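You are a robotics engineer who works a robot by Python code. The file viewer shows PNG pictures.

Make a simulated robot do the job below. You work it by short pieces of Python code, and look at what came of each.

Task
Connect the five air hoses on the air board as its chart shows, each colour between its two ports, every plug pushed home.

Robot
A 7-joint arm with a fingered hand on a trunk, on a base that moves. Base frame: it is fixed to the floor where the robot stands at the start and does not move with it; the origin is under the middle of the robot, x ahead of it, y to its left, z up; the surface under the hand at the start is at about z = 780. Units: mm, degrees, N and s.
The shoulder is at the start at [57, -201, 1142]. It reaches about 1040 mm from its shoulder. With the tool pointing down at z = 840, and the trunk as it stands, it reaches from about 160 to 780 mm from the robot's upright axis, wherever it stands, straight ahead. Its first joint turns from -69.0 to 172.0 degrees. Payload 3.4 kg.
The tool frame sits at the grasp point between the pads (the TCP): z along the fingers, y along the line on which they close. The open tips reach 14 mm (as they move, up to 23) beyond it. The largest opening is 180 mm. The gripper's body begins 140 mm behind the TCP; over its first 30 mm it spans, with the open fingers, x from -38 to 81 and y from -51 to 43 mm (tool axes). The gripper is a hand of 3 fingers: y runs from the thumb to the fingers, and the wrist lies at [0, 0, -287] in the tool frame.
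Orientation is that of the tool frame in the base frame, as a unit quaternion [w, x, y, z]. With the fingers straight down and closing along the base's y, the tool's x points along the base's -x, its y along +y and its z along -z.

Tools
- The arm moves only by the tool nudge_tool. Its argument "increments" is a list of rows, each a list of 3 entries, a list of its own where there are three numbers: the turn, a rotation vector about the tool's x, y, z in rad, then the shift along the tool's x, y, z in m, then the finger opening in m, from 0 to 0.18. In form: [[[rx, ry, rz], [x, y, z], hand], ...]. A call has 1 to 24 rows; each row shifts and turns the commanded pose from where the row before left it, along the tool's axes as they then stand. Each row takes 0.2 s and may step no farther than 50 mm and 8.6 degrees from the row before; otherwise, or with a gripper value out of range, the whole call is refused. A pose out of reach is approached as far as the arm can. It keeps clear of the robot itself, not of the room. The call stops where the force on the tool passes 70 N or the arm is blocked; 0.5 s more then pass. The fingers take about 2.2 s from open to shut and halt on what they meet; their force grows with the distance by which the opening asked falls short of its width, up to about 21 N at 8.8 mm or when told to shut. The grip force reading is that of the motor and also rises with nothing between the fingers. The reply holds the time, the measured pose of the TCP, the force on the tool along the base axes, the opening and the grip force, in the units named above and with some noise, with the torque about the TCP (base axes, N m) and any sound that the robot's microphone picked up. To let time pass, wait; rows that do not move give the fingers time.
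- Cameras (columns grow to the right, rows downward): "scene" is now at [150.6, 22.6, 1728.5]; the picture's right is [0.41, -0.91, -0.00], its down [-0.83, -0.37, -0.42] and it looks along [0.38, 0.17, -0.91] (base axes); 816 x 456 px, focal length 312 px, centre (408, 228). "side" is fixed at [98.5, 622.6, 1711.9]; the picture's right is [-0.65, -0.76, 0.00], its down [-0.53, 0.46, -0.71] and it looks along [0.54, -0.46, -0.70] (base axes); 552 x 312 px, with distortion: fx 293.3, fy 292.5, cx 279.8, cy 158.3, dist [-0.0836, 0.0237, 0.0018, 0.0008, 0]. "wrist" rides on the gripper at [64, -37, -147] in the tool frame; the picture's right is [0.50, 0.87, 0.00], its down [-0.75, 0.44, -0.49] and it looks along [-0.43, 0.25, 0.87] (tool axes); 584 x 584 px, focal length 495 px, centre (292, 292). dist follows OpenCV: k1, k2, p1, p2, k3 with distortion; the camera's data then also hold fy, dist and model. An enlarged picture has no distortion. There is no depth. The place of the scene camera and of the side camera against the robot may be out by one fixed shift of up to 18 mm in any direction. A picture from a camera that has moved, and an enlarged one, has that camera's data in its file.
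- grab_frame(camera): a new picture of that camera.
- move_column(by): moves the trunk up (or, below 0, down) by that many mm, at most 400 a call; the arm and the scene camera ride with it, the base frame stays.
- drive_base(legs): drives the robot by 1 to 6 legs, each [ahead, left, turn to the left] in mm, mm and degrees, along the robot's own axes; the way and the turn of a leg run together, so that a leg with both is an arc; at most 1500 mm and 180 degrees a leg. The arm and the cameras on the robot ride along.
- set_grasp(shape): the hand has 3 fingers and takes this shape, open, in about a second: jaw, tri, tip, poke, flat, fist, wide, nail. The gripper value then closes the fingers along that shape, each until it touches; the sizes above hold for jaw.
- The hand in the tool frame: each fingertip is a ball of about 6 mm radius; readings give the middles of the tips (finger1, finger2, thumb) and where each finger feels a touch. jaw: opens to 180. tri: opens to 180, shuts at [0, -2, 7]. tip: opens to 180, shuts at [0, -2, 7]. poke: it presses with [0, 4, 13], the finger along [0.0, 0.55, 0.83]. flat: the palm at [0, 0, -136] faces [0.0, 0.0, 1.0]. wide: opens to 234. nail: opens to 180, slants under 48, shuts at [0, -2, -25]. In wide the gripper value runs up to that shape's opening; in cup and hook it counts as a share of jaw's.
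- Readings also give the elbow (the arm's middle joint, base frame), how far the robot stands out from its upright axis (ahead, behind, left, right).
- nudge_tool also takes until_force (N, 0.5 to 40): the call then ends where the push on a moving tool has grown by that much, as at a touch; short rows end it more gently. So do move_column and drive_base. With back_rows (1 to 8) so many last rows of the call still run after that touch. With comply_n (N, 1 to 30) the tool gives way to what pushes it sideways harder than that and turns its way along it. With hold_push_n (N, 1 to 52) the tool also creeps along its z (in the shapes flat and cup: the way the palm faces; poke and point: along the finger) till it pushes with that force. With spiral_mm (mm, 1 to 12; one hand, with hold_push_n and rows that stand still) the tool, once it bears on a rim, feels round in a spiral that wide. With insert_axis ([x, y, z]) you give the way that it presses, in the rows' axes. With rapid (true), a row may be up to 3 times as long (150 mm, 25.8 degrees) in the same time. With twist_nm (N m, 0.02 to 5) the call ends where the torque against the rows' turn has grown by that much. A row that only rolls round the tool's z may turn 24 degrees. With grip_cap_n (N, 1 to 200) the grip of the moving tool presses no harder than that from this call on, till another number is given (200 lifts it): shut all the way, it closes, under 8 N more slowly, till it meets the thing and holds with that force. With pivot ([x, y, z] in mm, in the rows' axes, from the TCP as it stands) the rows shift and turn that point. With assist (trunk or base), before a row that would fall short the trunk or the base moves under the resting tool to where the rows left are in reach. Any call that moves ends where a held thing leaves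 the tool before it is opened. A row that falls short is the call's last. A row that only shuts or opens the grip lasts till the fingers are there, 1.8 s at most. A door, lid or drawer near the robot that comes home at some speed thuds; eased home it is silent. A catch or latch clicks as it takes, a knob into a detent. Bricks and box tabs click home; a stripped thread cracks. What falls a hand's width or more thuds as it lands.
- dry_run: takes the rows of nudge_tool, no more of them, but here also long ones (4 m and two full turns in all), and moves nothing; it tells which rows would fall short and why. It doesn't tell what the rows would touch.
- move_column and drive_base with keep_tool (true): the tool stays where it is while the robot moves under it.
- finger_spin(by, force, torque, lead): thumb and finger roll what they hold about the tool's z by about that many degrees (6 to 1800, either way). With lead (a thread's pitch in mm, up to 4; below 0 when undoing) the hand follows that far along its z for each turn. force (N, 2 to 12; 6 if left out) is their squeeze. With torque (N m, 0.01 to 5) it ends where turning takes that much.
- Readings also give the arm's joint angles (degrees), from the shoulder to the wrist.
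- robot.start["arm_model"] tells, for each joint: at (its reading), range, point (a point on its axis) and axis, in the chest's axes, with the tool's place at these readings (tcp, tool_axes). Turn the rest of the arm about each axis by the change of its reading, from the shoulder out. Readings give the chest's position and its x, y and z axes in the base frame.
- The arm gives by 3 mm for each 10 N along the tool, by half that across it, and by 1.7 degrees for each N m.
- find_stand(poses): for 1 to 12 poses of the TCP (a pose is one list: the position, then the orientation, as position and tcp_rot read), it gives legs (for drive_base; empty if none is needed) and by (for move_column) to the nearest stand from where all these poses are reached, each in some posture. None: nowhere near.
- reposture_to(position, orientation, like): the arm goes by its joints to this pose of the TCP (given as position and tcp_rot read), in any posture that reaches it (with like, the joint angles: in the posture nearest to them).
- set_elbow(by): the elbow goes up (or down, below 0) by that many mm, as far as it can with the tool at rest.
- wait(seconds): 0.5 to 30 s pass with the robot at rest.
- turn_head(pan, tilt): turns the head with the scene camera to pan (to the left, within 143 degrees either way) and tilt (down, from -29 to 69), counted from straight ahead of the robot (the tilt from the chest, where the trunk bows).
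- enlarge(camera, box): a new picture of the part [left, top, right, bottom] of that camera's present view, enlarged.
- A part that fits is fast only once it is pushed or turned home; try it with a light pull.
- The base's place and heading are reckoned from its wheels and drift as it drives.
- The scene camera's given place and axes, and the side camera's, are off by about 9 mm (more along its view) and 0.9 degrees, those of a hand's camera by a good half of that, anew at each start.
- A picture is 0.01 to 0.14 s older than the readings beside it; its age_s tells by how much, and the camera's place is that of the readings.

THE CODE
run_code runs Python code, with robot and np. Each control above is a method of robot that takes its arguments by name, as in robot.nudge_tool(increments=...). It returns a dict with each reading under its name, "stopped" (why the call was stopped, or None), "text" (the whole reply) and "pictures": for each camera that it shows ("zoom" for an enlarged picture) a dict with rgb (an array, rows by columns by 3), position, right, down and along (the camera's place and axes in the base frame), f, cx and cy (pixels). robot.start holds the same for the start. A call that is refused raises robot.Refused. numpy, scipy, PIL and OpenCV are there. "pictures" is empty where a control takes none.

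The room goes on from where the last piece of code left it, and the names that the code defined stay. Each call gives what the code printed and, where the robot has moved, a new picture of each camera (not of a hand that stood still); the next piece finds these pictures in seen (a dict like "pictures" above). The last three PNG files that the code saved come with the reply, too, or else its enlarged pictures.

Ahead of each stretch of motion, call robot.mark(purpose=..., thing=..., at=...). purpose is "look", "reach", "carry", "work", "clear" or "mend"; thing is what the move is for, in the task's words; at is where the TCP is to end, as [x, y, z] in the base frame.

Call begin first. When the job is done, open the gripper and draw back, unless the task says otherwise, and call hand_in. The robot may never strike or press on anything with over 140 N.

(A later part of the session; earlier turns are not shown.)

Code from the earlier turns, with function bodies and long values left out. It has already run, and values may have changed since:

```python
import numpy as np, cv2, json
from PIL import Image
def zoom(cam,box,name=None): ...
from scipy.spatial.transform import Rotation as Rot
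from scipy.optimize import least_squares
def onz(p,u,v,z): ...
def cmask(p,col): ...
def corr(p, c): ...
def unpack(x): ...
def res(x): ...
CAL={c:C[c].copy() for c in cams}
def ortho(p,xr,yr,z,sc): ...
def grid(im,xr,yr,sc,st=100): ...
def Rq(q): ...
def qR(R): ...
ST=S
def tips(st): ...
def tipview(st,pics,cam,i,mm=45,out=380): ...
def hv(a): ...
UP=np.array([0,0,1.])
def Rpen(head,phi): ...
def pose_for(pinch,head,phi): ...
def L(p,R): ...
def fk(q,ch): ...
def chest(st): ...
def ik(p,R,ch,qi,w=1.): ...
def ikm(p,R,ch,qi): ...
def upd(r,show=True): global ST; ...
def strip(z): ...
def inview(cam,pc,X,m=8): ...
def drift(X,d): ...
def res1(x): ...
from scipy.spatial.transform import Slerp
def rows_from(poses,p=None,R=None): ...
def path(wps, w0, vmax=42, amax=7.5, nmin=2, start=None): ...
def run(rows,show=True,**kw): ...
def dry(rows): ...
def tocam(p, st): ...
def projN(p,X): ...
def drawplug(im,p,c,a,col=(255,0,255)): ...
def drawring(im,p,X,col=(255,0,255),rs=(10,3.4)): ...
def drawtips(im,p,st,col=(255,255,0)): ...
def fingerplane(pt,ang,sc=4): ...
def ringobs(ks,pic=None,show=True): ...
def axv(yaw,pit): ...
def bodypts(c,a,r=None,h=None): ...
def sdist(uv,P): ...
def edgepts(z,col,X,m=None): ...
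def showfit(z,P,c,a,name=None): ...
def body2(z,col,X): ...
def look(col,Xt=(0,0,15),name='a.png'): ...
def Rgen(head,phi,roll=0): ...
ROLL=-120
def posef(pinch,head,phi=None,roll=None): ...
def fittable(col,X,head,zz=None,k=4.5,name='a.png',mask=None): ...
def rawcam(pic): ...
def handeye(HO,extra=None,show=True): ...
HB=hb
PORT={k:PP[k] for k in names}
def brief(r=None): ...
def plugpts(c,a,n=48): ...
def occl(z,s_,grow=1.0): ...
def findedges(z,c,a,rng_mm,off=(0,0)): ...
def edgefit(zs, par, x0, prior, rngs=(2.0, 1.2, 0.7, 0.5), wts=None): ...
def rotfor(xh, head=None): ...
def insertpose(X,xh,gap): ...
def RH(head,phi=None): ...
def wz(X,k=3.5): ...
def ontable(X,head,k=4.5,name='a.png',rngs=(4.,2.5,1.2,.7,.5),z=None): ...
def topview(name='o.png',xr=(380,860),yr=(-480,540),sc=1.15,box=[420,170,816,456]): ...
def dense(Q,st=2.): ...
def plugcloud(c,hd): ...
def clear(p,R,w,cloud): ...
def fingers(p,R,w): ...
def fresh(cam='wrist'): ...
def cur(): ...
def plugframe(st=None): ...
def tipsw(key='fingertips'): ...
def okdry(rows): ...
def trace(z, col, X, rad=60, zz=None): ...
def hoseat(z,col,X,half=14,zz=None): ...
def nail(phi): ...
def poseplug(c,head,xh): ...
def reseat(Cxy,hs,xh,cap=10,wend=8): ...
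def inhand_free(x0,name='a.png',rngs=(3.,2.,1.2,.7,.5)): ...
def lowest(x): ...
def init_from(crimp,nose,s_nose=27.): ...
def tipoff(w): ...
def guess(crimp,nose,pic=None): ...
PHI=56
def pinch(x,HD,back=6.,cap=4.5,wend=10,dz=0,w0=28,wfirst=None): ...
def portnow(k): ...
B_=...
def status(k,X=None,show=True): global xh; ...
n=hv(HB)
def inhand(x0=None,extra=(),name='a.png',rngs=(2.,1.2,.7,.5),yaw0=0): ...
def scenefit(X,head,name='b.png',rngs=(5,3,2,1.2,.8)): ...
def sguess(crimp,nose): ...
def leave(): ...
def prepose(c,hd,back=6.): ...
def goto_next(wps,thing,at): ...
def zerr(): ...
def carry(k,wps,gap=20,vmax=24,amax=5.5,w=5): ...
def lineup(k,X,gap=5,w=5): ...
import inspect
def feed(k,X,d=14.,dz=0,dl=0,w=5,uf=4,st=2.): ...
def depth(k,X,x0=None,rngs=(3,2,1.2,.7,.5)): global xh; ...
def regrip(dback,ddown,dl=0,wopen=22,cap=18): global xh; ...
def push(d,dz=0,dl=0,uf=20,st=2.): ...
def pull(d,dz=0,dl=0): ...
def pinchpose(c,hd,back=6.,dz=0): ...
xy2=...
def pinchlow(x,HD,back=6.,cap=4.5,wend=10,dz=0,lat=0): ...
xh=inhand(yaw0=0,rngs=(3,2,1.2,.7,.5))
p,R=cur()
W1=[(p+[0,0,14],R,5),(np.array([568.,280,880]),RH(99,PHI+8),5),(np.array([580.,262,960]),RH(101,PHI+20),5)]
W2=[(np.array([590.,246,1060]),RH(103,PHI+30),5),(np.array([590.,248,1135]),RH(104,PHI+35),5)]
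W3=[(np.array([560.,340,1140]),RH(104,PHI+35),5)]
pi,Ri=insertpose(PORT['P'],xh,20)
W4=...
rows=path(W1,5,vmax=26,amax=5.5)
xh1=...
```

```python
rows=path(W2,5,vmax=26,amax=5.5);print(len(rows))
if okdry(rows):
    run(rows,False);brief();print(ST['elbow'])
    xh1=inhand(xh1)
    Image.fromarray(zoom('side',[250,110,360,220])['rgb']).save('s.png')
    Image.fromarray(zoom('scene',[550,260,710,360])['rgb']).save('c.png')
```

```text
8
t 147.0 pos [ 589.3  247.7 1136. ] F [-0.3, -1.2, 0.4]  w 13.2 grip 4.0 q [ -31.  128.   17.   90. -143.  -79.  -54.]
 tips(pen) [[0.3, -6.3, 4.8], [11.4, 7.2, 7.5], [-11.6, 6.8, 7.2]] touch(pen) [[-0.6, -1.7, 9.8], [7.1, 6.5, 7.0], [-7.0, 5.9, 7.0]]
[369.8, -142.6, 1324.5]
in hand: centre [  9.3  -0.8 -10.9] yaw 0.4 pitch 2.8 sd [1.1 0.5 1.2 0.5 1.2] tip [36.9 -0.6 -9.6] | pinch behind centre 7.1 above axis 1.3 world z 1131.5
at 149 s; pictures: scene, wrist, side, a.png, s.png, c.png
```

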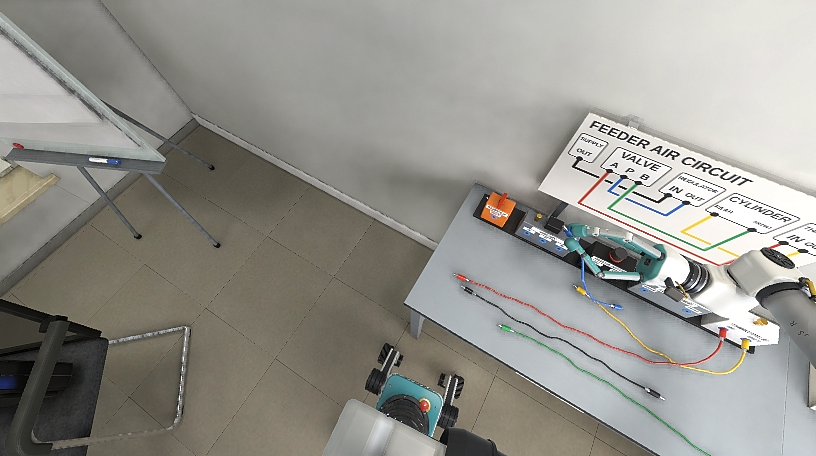

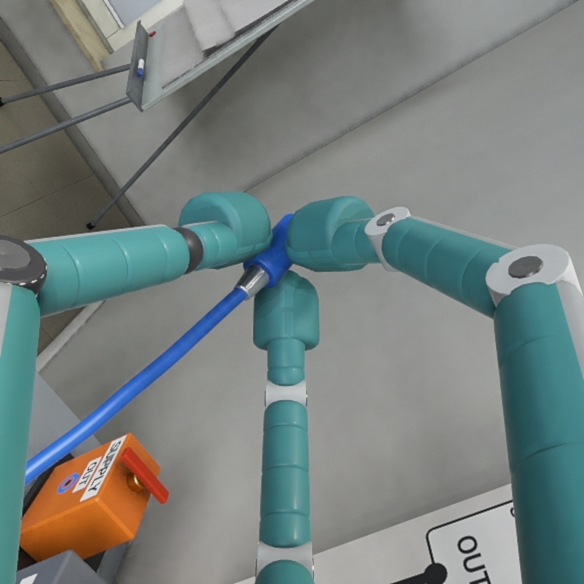

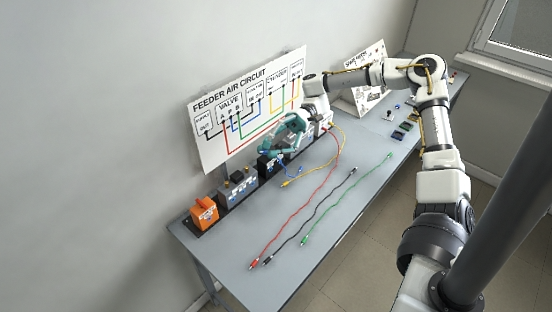

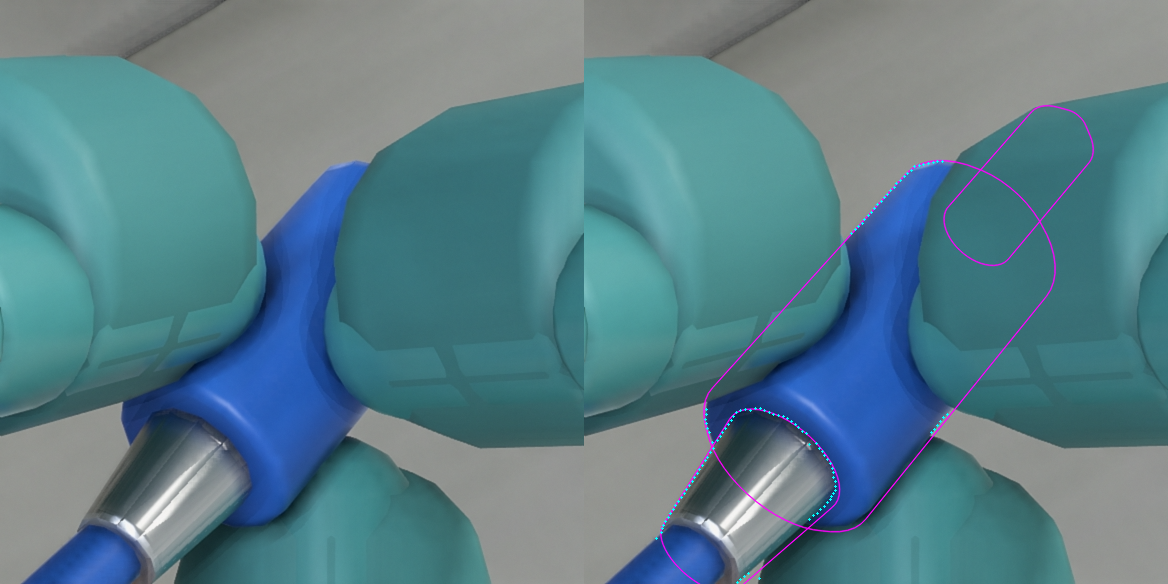

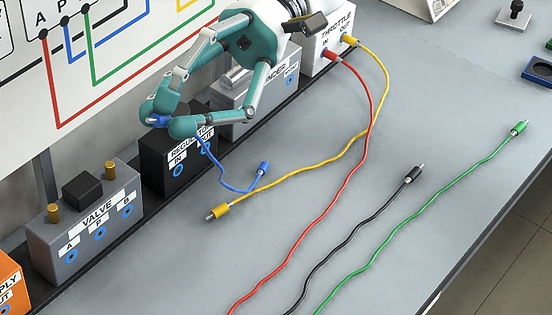

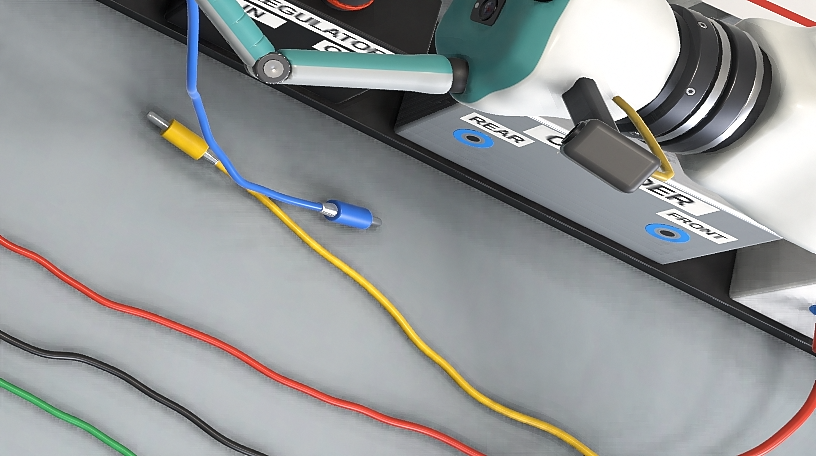

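```python
z=corr(zoom('scene',[550,260,710,360]),CAL['scene'])
print(onz(z,378,222,783),onz(z,325,208,805),onz(z,185,140,786),onz(z,300,238,781.5))
topview(xr=(420,800),yr=(-150,460),sc=1.8,box=[440,200,700,346])
```

```text
[700.8 -30.9 783. ] [676.3   7.8 805. ] [672.2  91.8 786. ] [660.6   4.1 781.5]
at 153 s; pictures: o.png
```

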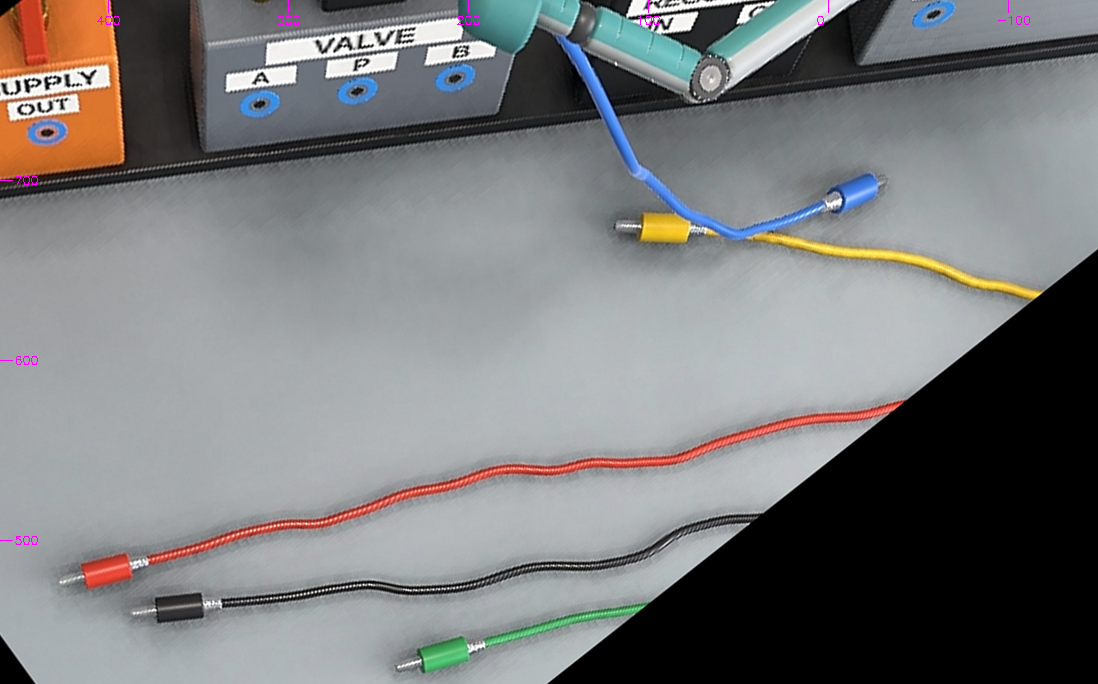

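```python
W3=[(np.array([562.,280,1166]),RH(106,PHI+35),5),(np.array([520.,352,1168]),RH(108,PHI+35),5)]
rows=path(W3,5,vmax=20,amax=5.5);print(len(rows))
if okdry(rows):
    run(rows,False);brief();print(ST['elbow'])
    Image.fromarray(zoom('side',[230,110,340,220])['rgb']).save('s.png')
    topview(xr=(420,800),yr=(-150,460),sc=1.8,box=[440,200,700,346])
```

```text
8
t 158.9 pos [ 518.5  354.3 1166.9] F [0.5, -0.1, 0.2]  w 13.8 grip 3.4 q [ -26.  134.   22.  104. -136.  -68.  -56.]
 tips(pen) [[-0.8, -7.3, 5.1], [11.6, 6.6, 7.1], [-11.6, 6.8, 7.2]] touch(pen) [[0.3, -4.0, 9.5], [6.9, 6.9, 7.4], [-6.2, 7.0, 6.5]]
[367.3, -111.0, 1359.9]
at 159 s; pictures: scene, wrist, side, s.png, o.png
```

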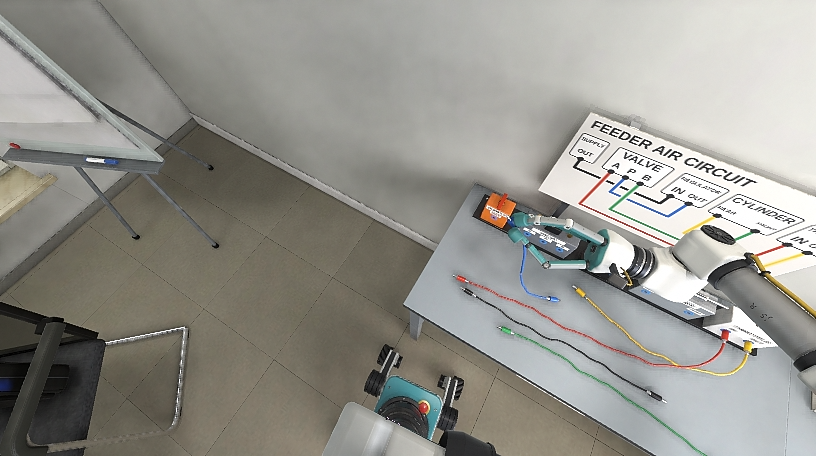

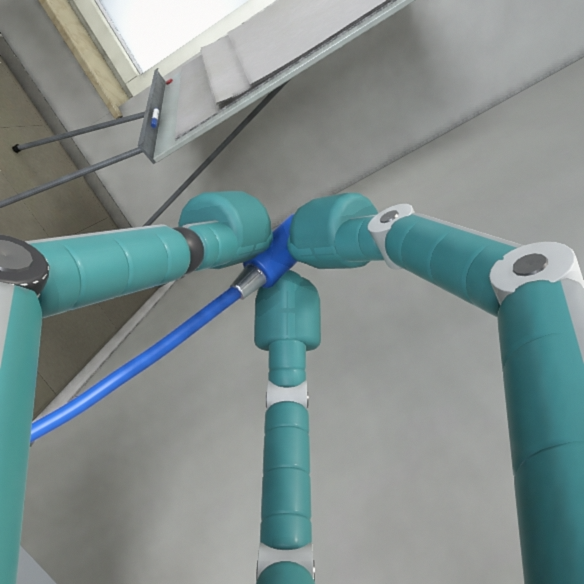

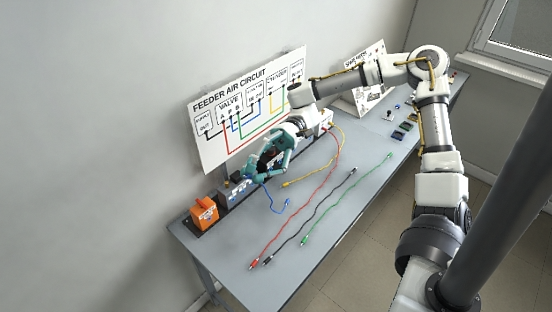

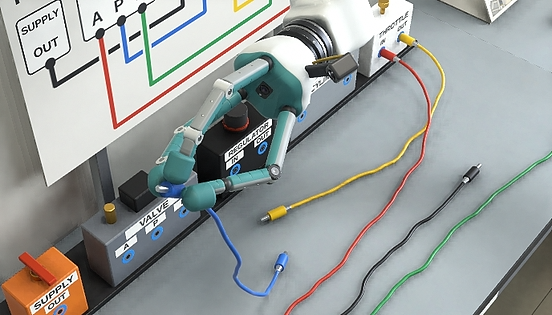

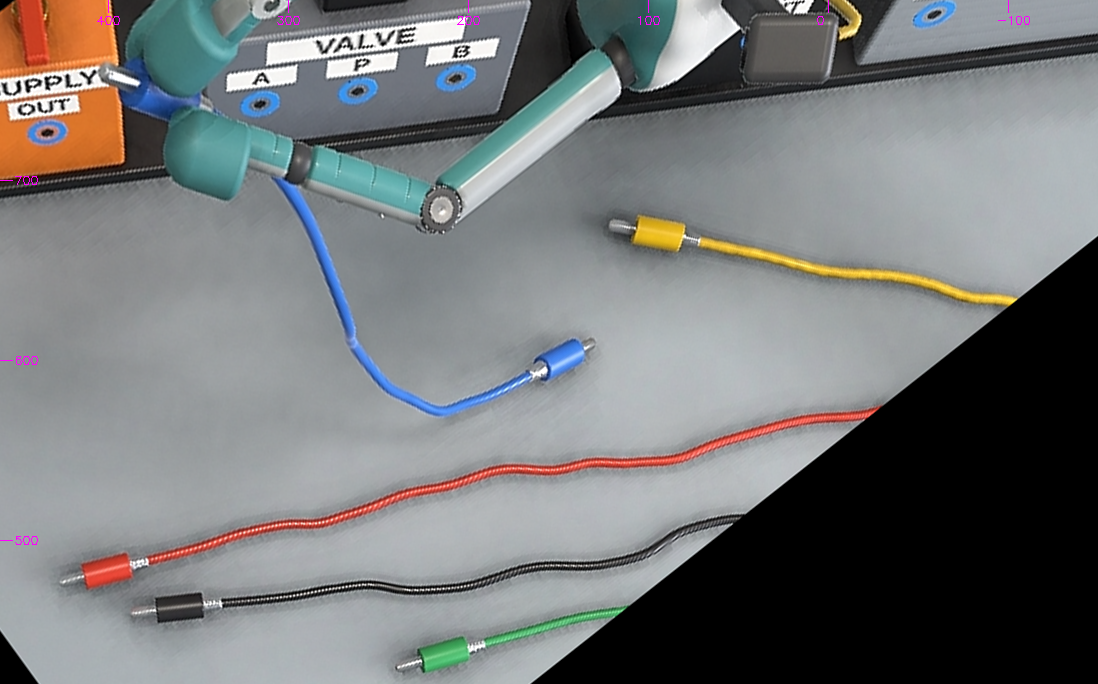

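```python
xh=inhand(xh1,name=None)
pi,Ri=insertpose(PORT['P'],xh,20)
W4=[(np.array([552.,405,1060]),RH(88,PHI+26),5),(np.array([600.,410,950]),RH(55,PHI+14),5),(np.array([635.,345,875]),RH(22,PHI+4),5),(np.array([655.,280,845]),RH(9,PHI),5),(pi,Ri,5)]
rows=path(W4,5,vmax=27,amax=6);print(len(rows))
if okdry(rows):
    run(rows,False);brief();print(ST['elbow'])
    X=status('P')
    Image.fromarray(zoom('side',[210,130,330,270])['rgb']).save('s.png')
    topview(xr=(420,800),yr=(-150,460),sc=1.8,box=[440,200,700,346])
```

```text
in hand: centre [ 10.4  -1.5 -11.4] yaw -1.0 pitch 12.4 sd [0.8 0.5 1.  1.  2.4] tip [37.3 -1.9 -5.4] | pinch behind centre 7.7 above axis 3.4 world z 1162.4
23
t 164.2 pos [672.  262.1 844.5] F [0.5, 0.0, -0.4]  w 13.3 grip 3.1 q [ -48.  143.   23.  135.   24.  -58. -170.]
 tips(pen) [[-0.2, -7.7, 5.2], [11.5, 7.6, 6.7], [-11.6, 6.8, 7.2]] touch(pen) [None, [6.3, 6.7, 7.7], [-6.9, 8.1, 7.5]]
[454.3, -39.6, 1294.4]
in hand: centre [ 11.1  -1.8 -11.6] yaw -7.2 pitch 14.7 sd [0.8 0.5 1.2 0.9 2.6] tip [37.6 -5.1 -4.6] | pinch behind centre 8.8 above axis 4.0 world z 828.6
P left,up,radius [-2.23, -2.11, 8.67] inl 0.27 D 206
tip-port(fwd,left,up) [-19.4  -3.7   1.9] (remembered) axis [-5.7  2.5] F(fwd,left,up) [ 0.5 -0.1 -0.4]
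at 164 s; pictures: scene, wrist, side, a.png, s.png, o.png
```

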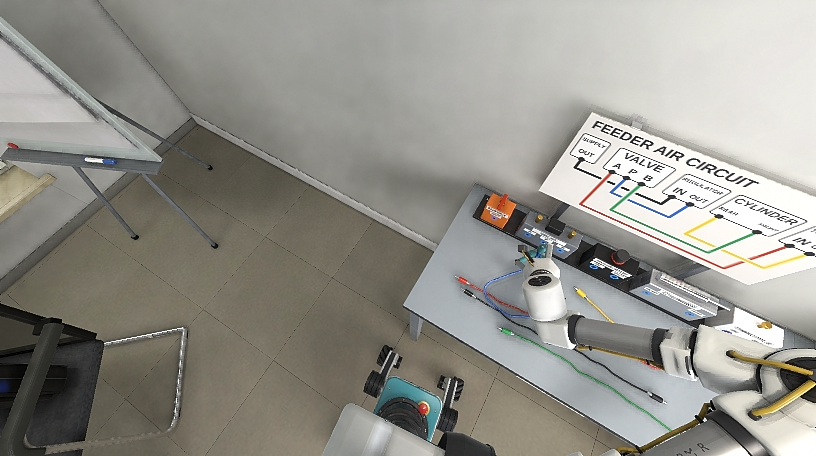

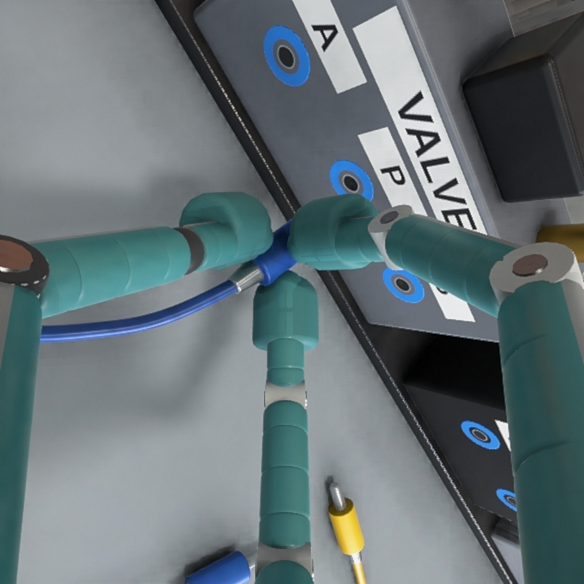

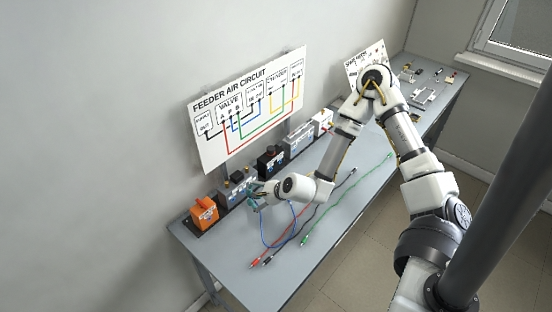

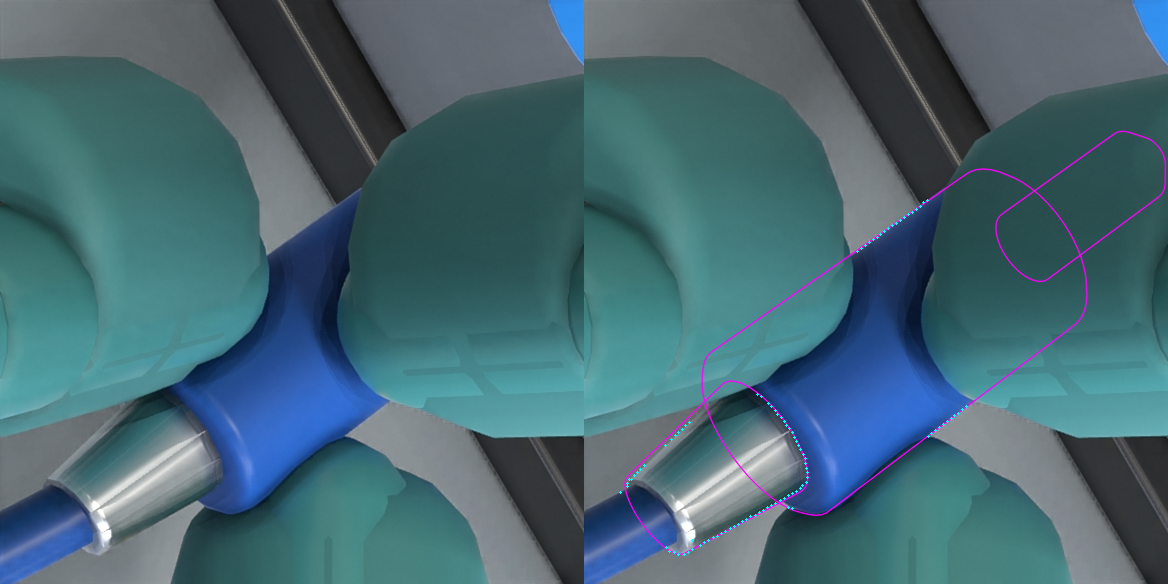

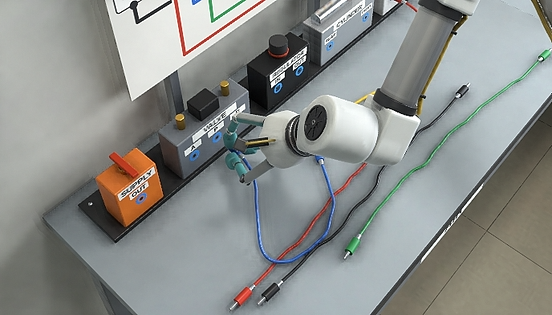

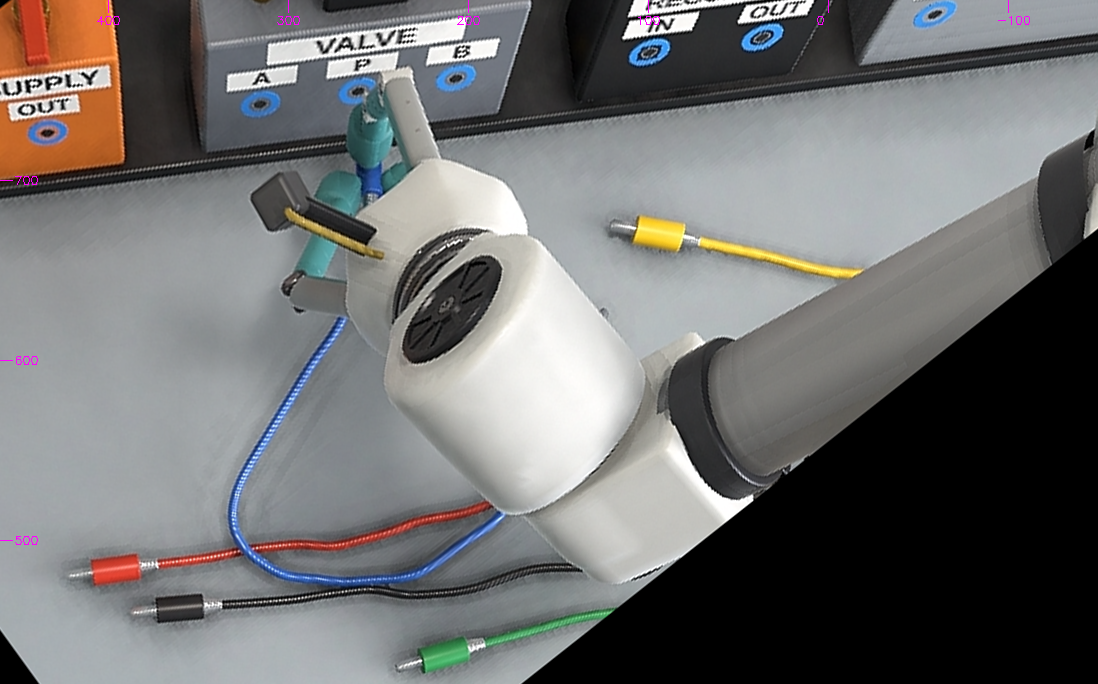

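```python
z=zoom('wrist',[320,150,385,215]);Image.fromarray(z['rgb']).save('w.png')
im=z['rgb'];print(im[200,200],im[150,250],im[500,100],im[50,50],im[300,500])
```

```text
[ 90  96 104] [ 44 126 212] [39 71 72] [ 87  93 101] [ 90  95 102]
at 164 s; pictures: w.png
```

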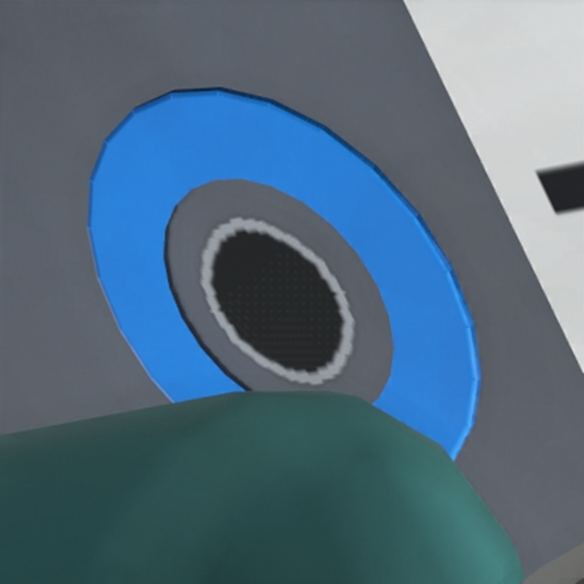

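```python
src=inspect.getsource(ringobs).replace("c=max(cs,key=len);","c=max(cs,key=len);hull=cv2.convexHull(c.astype(np.float32));c=c[[cv2.pointPolygonTest(hull,(float(a),float(b)),True)<2.5 for a,b in c]];").replace("(h[...,2]>90)","(h[...,2]>95)")
exec(src)
o=ringobs(['A','P','B'],fresh())
X=portnow('P');print(X,PORT['P'])
xh=inhand(xh,name=None)
pi,Ri=insertpose(X,xh,5)
print(robot.dry_run(increments=rows_from([(pi,Ri,5),(pi+25*n,Ri,5),(pi+25*n-9*UP,Ri,5)]))['text'])
```

```text
A left,up,radius [-1.26, -4.45, 10.82] inl 1.00 D 198
P left,up,radius [-2.6, -4.46, 10.82] inl 0.98 D 208
B left,up,radius [-3.75, -4.45, 10.78] inl 0.90 D 229
P left,up,radius [-2.59, -4.46, 10.82] inl 0.98 D 208
[723.8 266.7 825.9] [725.6 268.6 827.9]
in hand: centre [ 11.3  -1.8 -11.8] yaw -7.0 pitch 15.1 sd [0.8 0.5 1.1 0.8 2.2] tip [37.8 -5.1 -4.6] | pinch behind centre 8.9 above axis 4.2 world z 828.5
every row is in reach
fingertips at the last pose, as now bent (base frame): [[719.0, 267.0, 834.0], [711.0, 254.0, 822.0], [707.0, 276.0, 824.0]]
at 164 s; pictures: scene, wrist, side, 686_zoom.png, 688_zoom.png, 689_zoom.png
```

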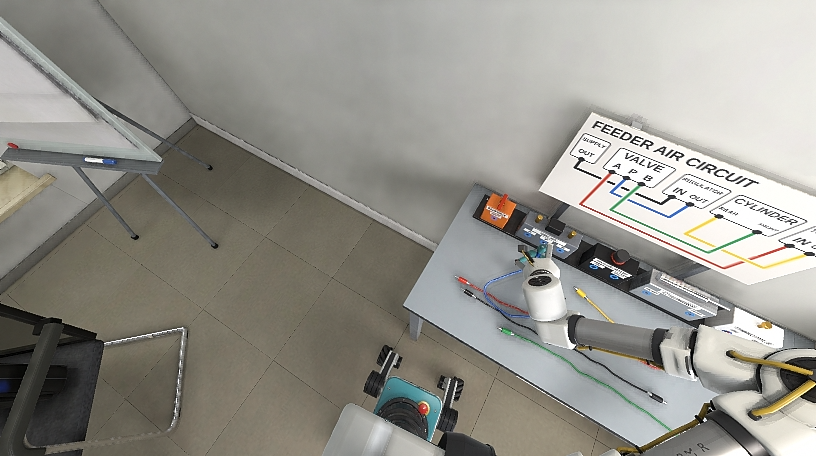

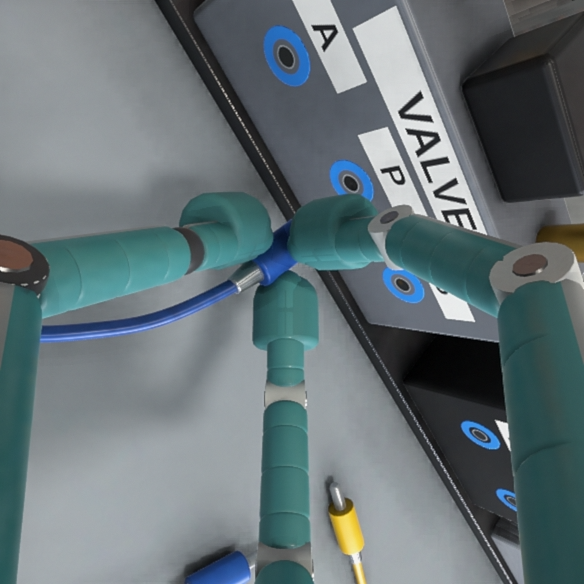

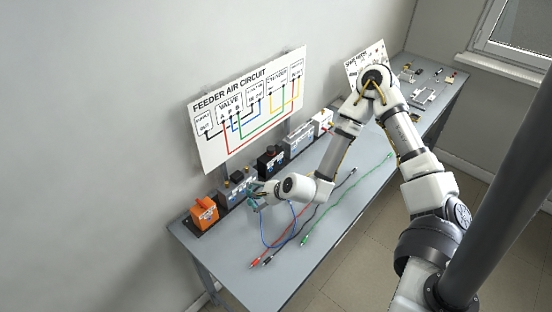

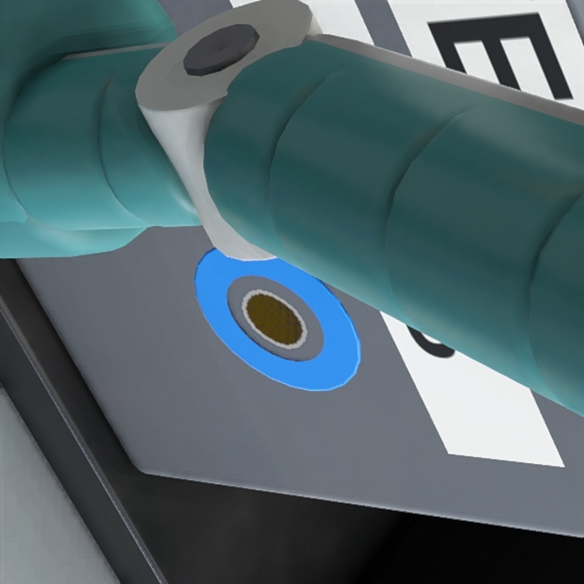

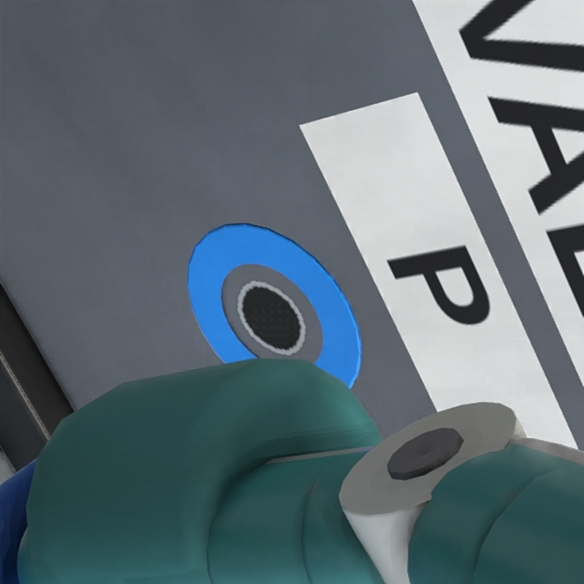

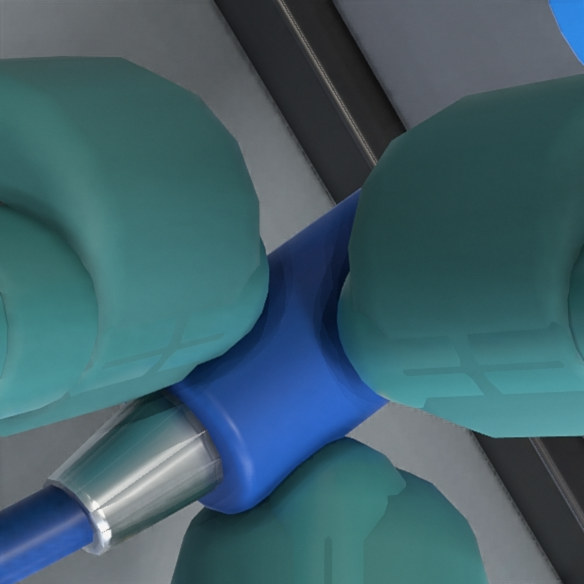

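```python
cp=corr(fresh(),CAL['wrist'])['position']
for k in 'APB':
    Xn=cp+(o[k]['X']-cp)*.971;print(k,B_.T@(Xn-PORT[k]));PORT[k]=Xn
X=PORT['P'].copy()
robot.mark(purpose='work',thing='blue hose plug into VALVE P',at=[float(a) for a in insertpose(X,xh,-14)[0]])
X=lineup('P',X)
Image.fromarray(zoom('side',[245,178,280,208])['rgb']).save('s.png')
Image.fromarray(zoom('scene',[520,232,570,272])['rgb']).save('c.png')
```

```text
A [-3.8 -1.  -0.1]
P [-3.8 -0.8 -0.1]
B [-3.8 -0.4 -0.1]
t 165.2 pos [683.7 263.8 844.5] F [-0.1, -0.1, -0.5]  w 13.3 grip 3.1 q [ -44.  143.   18.  132.   22.  -45. -172.]
 tips(pen) [[-0.2, -7.7, 5.2], [11.5, 7.6, 6.7], [-11.6, 6.8, 7.2]] touch(pen) [None, [6.5, 7.2, 8.0], [-7.1, 7.8, 7.5]]
in hand: centre [ 11.1  -1.7 -11.5] yaw -7.0 pitch 15.7 sd [0.8 0.5 1.2 0.8 2.3] tip [37.5 -4.9 -4. ] | pinch behind centre 8.7 above axis 4.0 world z 828.5
P left,up,radius [-0.68, 0.71, 10.57] inl 0.77 D 195
tip-port(fwd,left,up) [-5.2  0.7  0.3] (seen) axis [-0.   0.6] F(fwd,left,up) [-0.1 -0.1 -0.5]
at 165 s; pictures: scene, wrist, side, a.png, s.png, c.png
```

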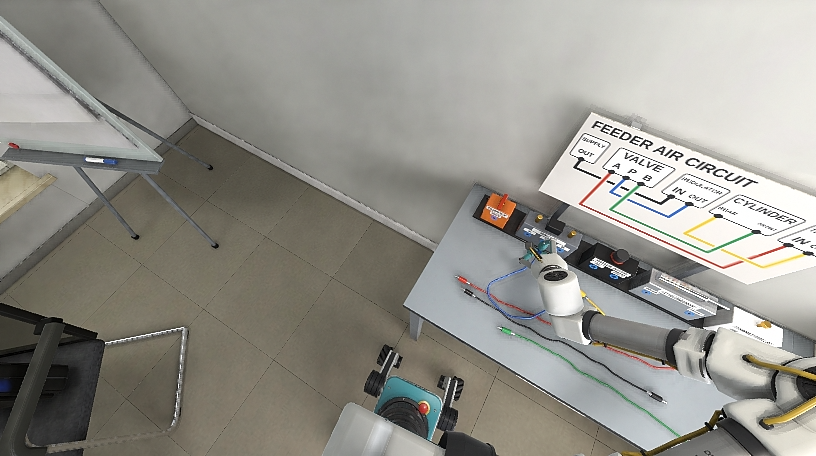

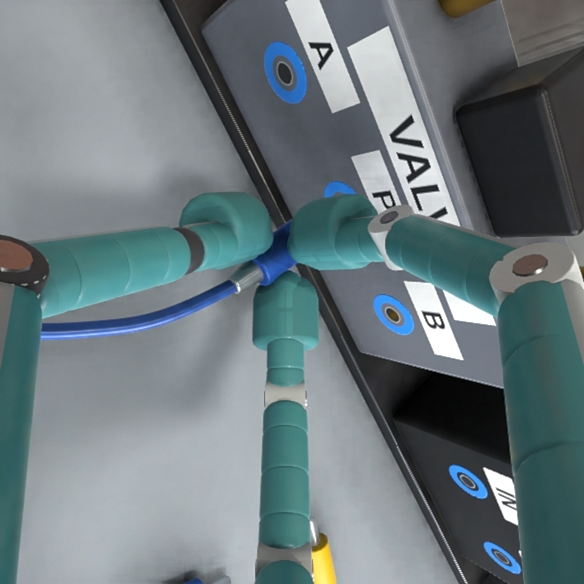

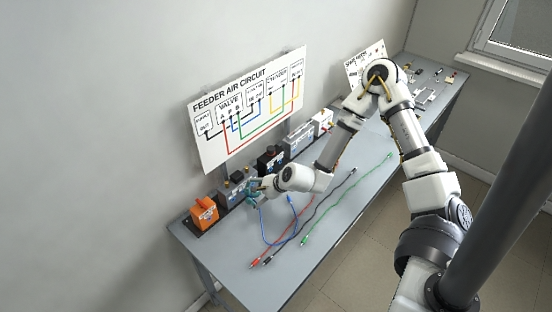

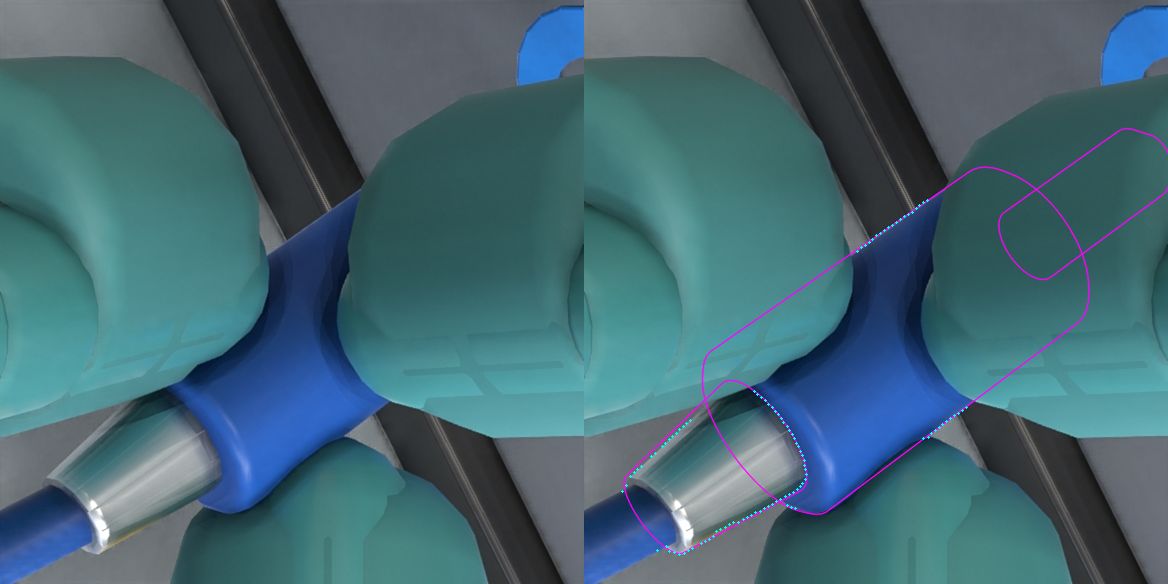

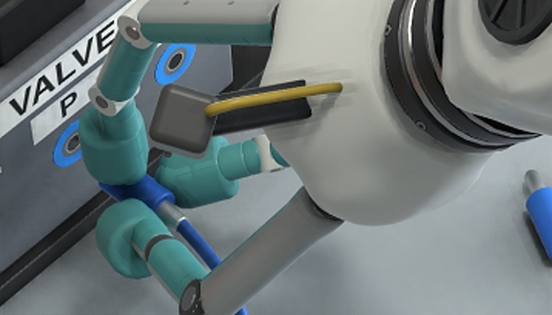

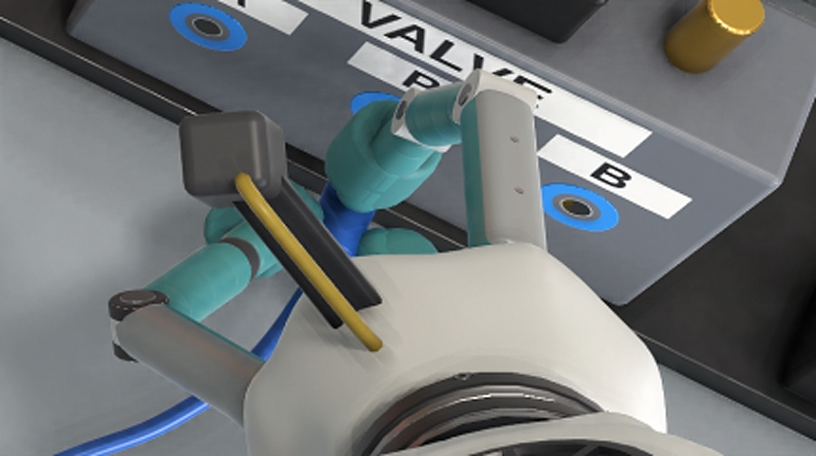

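```python
feed('P',X,13.,dz=-.2,dl=-.6,uf=4);depth('P',X)
Image.fromarray(zoom('side',[245,178,280,208])['rgb']).save('s.png')
```

```text
t 166.9 pos [694.1 263.5 843.4] F [-3.2, 0.5, -0.4]  w 13.5 grip 3.0 q [ -44.  144.   18.  130.   23.  -43. -173.]
 tips(pen) [[0.6, -7.0, 5.2], [11.5, 7.6, 6.7], [-11.6, 6.8, 7.2]] touch(pen) [None, [6.6, 7.4, 8.0], [-6.9, 7.9, 7.3]]
moved [12.4  0.3  1.3]
in hand: centre [ 10.2  -1.5 -12.1] yaw -7.4 pitch 13.4 sd [0.8 0.5 1.1 0.8 2.3] tip [36.8 -5.  -5.7] | pinch behind centre 7.8 above axis 4.1 world z 829.4
tip-port [6.1 0.8 0.1] axis [-0.4 -1.7] F [-3.1  0.9 -0.4]
at 167 s; pictures: scene, wrist, side, a.png, s.png
```

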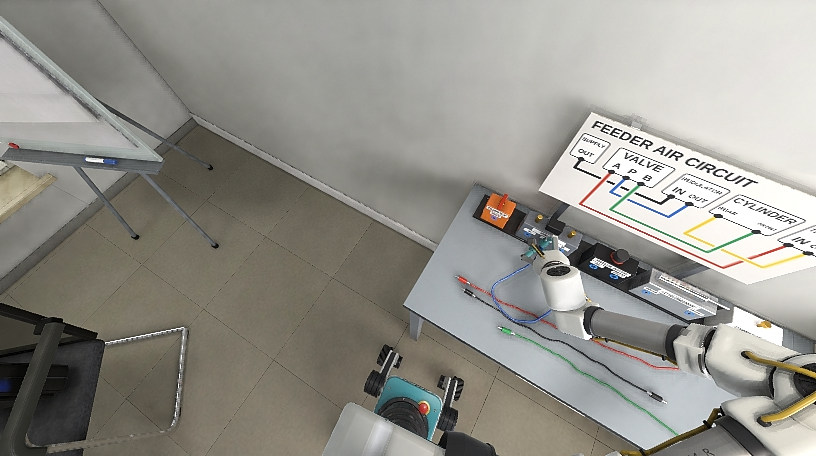

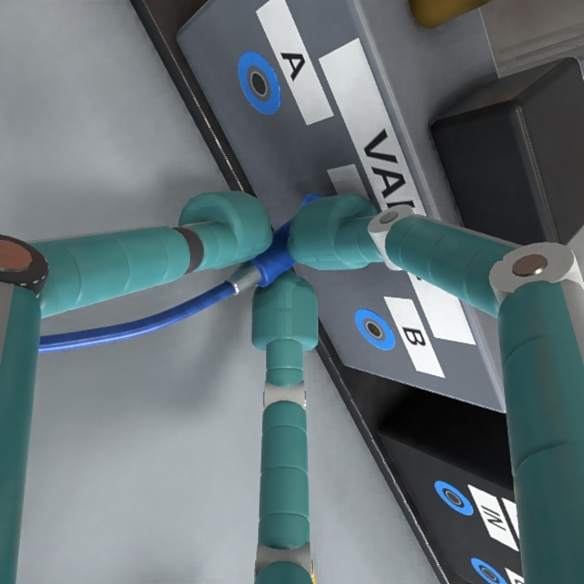

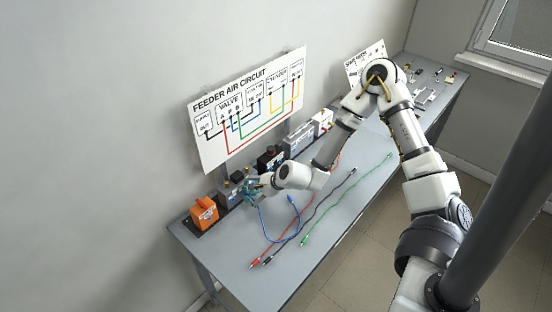

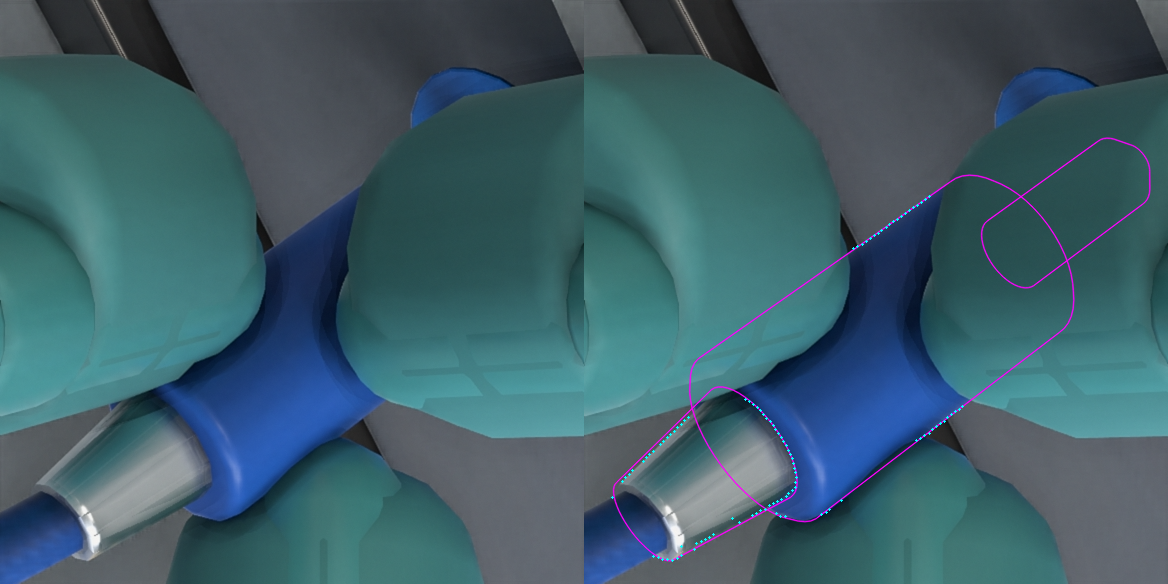

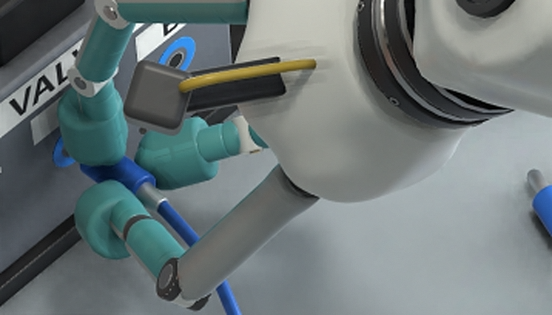

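```python
def regrip_rows(fwd=11.5,up=-4.8,left=-.7,wopen=22,head=None,m=3):
    p,F=plugframe();R=F@Rgen(0,PHI,ROLL);c=p+F@xh[:3];a=F@axv(xh[3],xh[4]);tip=c+27.6*a
    c2=tip-27.6*n;c2=np.r_[(c+c2)[:2]/2,c2[2]-.5]
    Rg=RH(HB if head is None else head);Fg=Rg@Rgen(0,PHI,ROLL).T;pg=c2-Fg@np.array([fwd,left,up])
    sl=Slerp([0,1],Rot.from_matrix([R,Rg]));piv=np.array([2.4,0,-8.]);Q=Rgen(0,PHI,ROLL)
    a0=p+F@piv;a1=pg+Fg@piv;ps=[(p,R,wopen)]
    for i in range(m):
        u=(i+1)/m;Ru=sl(u).as_matrix();ps.append((a0+(a1-a0)*u-Ru@Q.T@piv,Ru,wopen-(2 if i==m-1 else 0)))
    ps+=[(pg,Rg,2)]*2
    print('pinch point moves',B_.T@(a1-a0))
    return rows_from(ps,p,R),pg,Rg
rows,pg,Rg=regrip_rows()
print(robot.dry_run(increments=rows+rows_from([(pg+20*n,Rg,2)],pg,Rg))['text'])
```

```text
pinch point moves [ -2.5   0.  -10.6]
every row is in reach
fingertips at the last pose, as now bent (base frame): [[720.0, 267.0, 836.0], [715.0, 255.0, 823.0], [712.0, 277.0, 823.0]]
at 167 s; pictures: scene, wrist, side
```

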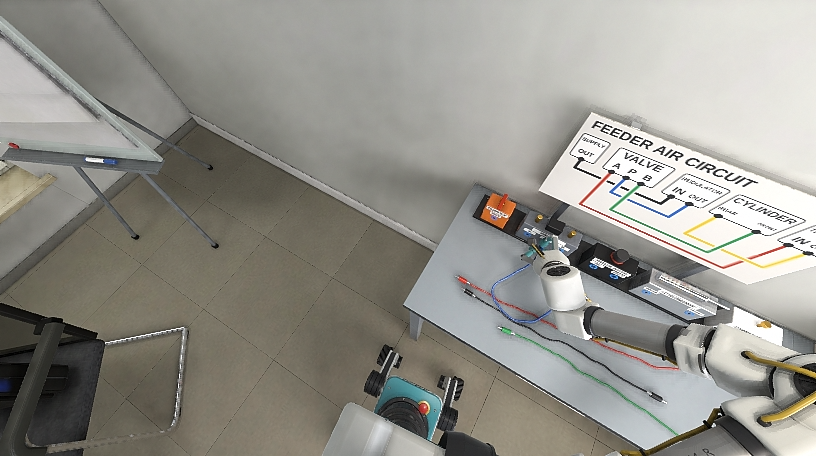

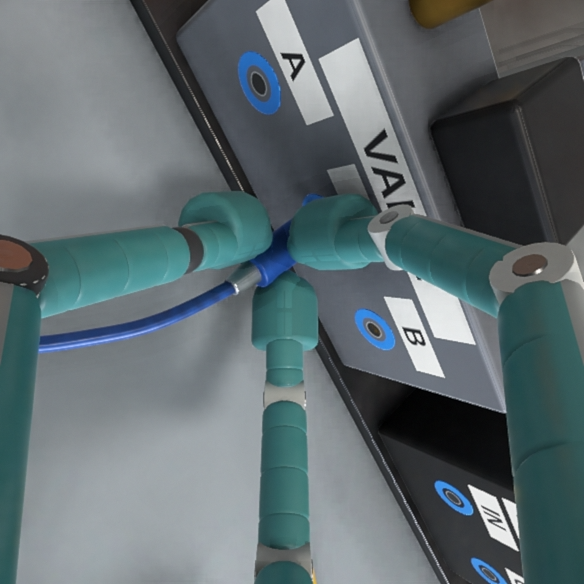

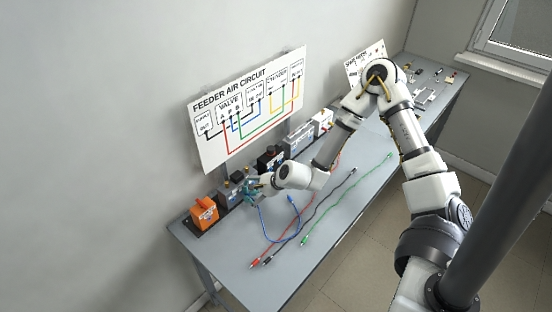

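```python
q=np.array(ST['joint angles']);ch=chest(ST)
p0_,R0m,_=fk(q,ch);p,R=cur()
def near(pt,Rt,q):
    def f(x):
        a,b,_=fk(x,ch);return np.r_[a-pt,Rot.from_matrix(b@Rt.T).as_rotvec()*300,(x-q)*.02]
    return least_squares(f,q).x
print(q,near(p0_+pg-p,Rg@R.T@R0m,q),near(p0_+pg-p+12*n,Rg@R.T@R0m,q))
```

```text
[ -43.8  143.7   17.5  129.6   23.3  -43.4 -172.8] [ -56.3  146.5   19.9  131.9    7.8  -70.3 -157.4] [ -56.3  146.6   20.2  130.1    8.3  -68.5 -157.9]
at 167 s; pictures: none, as the robot has not moved
```

```python
rows,pg,Rg=regrip_rows()
run(rows,False,grip_cap_n=20);brief();print('err',B_.T@(cur()[0]-pg))
depth('P',X,[11.5,-.7,-4.8,0,2])
```

```text
pinch point moves [ -2.5   0.  -10.6]
t 171.0 pos [690.4 263.5 832.2] F [0.6, -0.4, 0.2] [-0.06, 0.31, -0.31] w 0.1 grip 19.8 q [ -57.  146.   20.  132.    8.  -70. -158.]
 tips(pen) [[-0.2, -4.2, 7.6], [3.7, 3.4, 9.2], [-3.7, 2.0, 6.4]] touch(pen) []
err [ 0.9 -0.9 -0.6]
in hand: centre [ 7.4  0.3 -4.9] yaw 5.9 pitch 1.6 sd [4.8 0.7 2.9 5.5 8.7] tip [34.9  3.1 -4.1] | pinch behind centre 2.6 above axis -1.7 world z 827.4
tip-port [ 2.8  3.9 -0.3] axis [5.9 1.7] F [-0.   0.3 -0.3]
at 171 s; pictures: scene, wrist, side, a.png
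```

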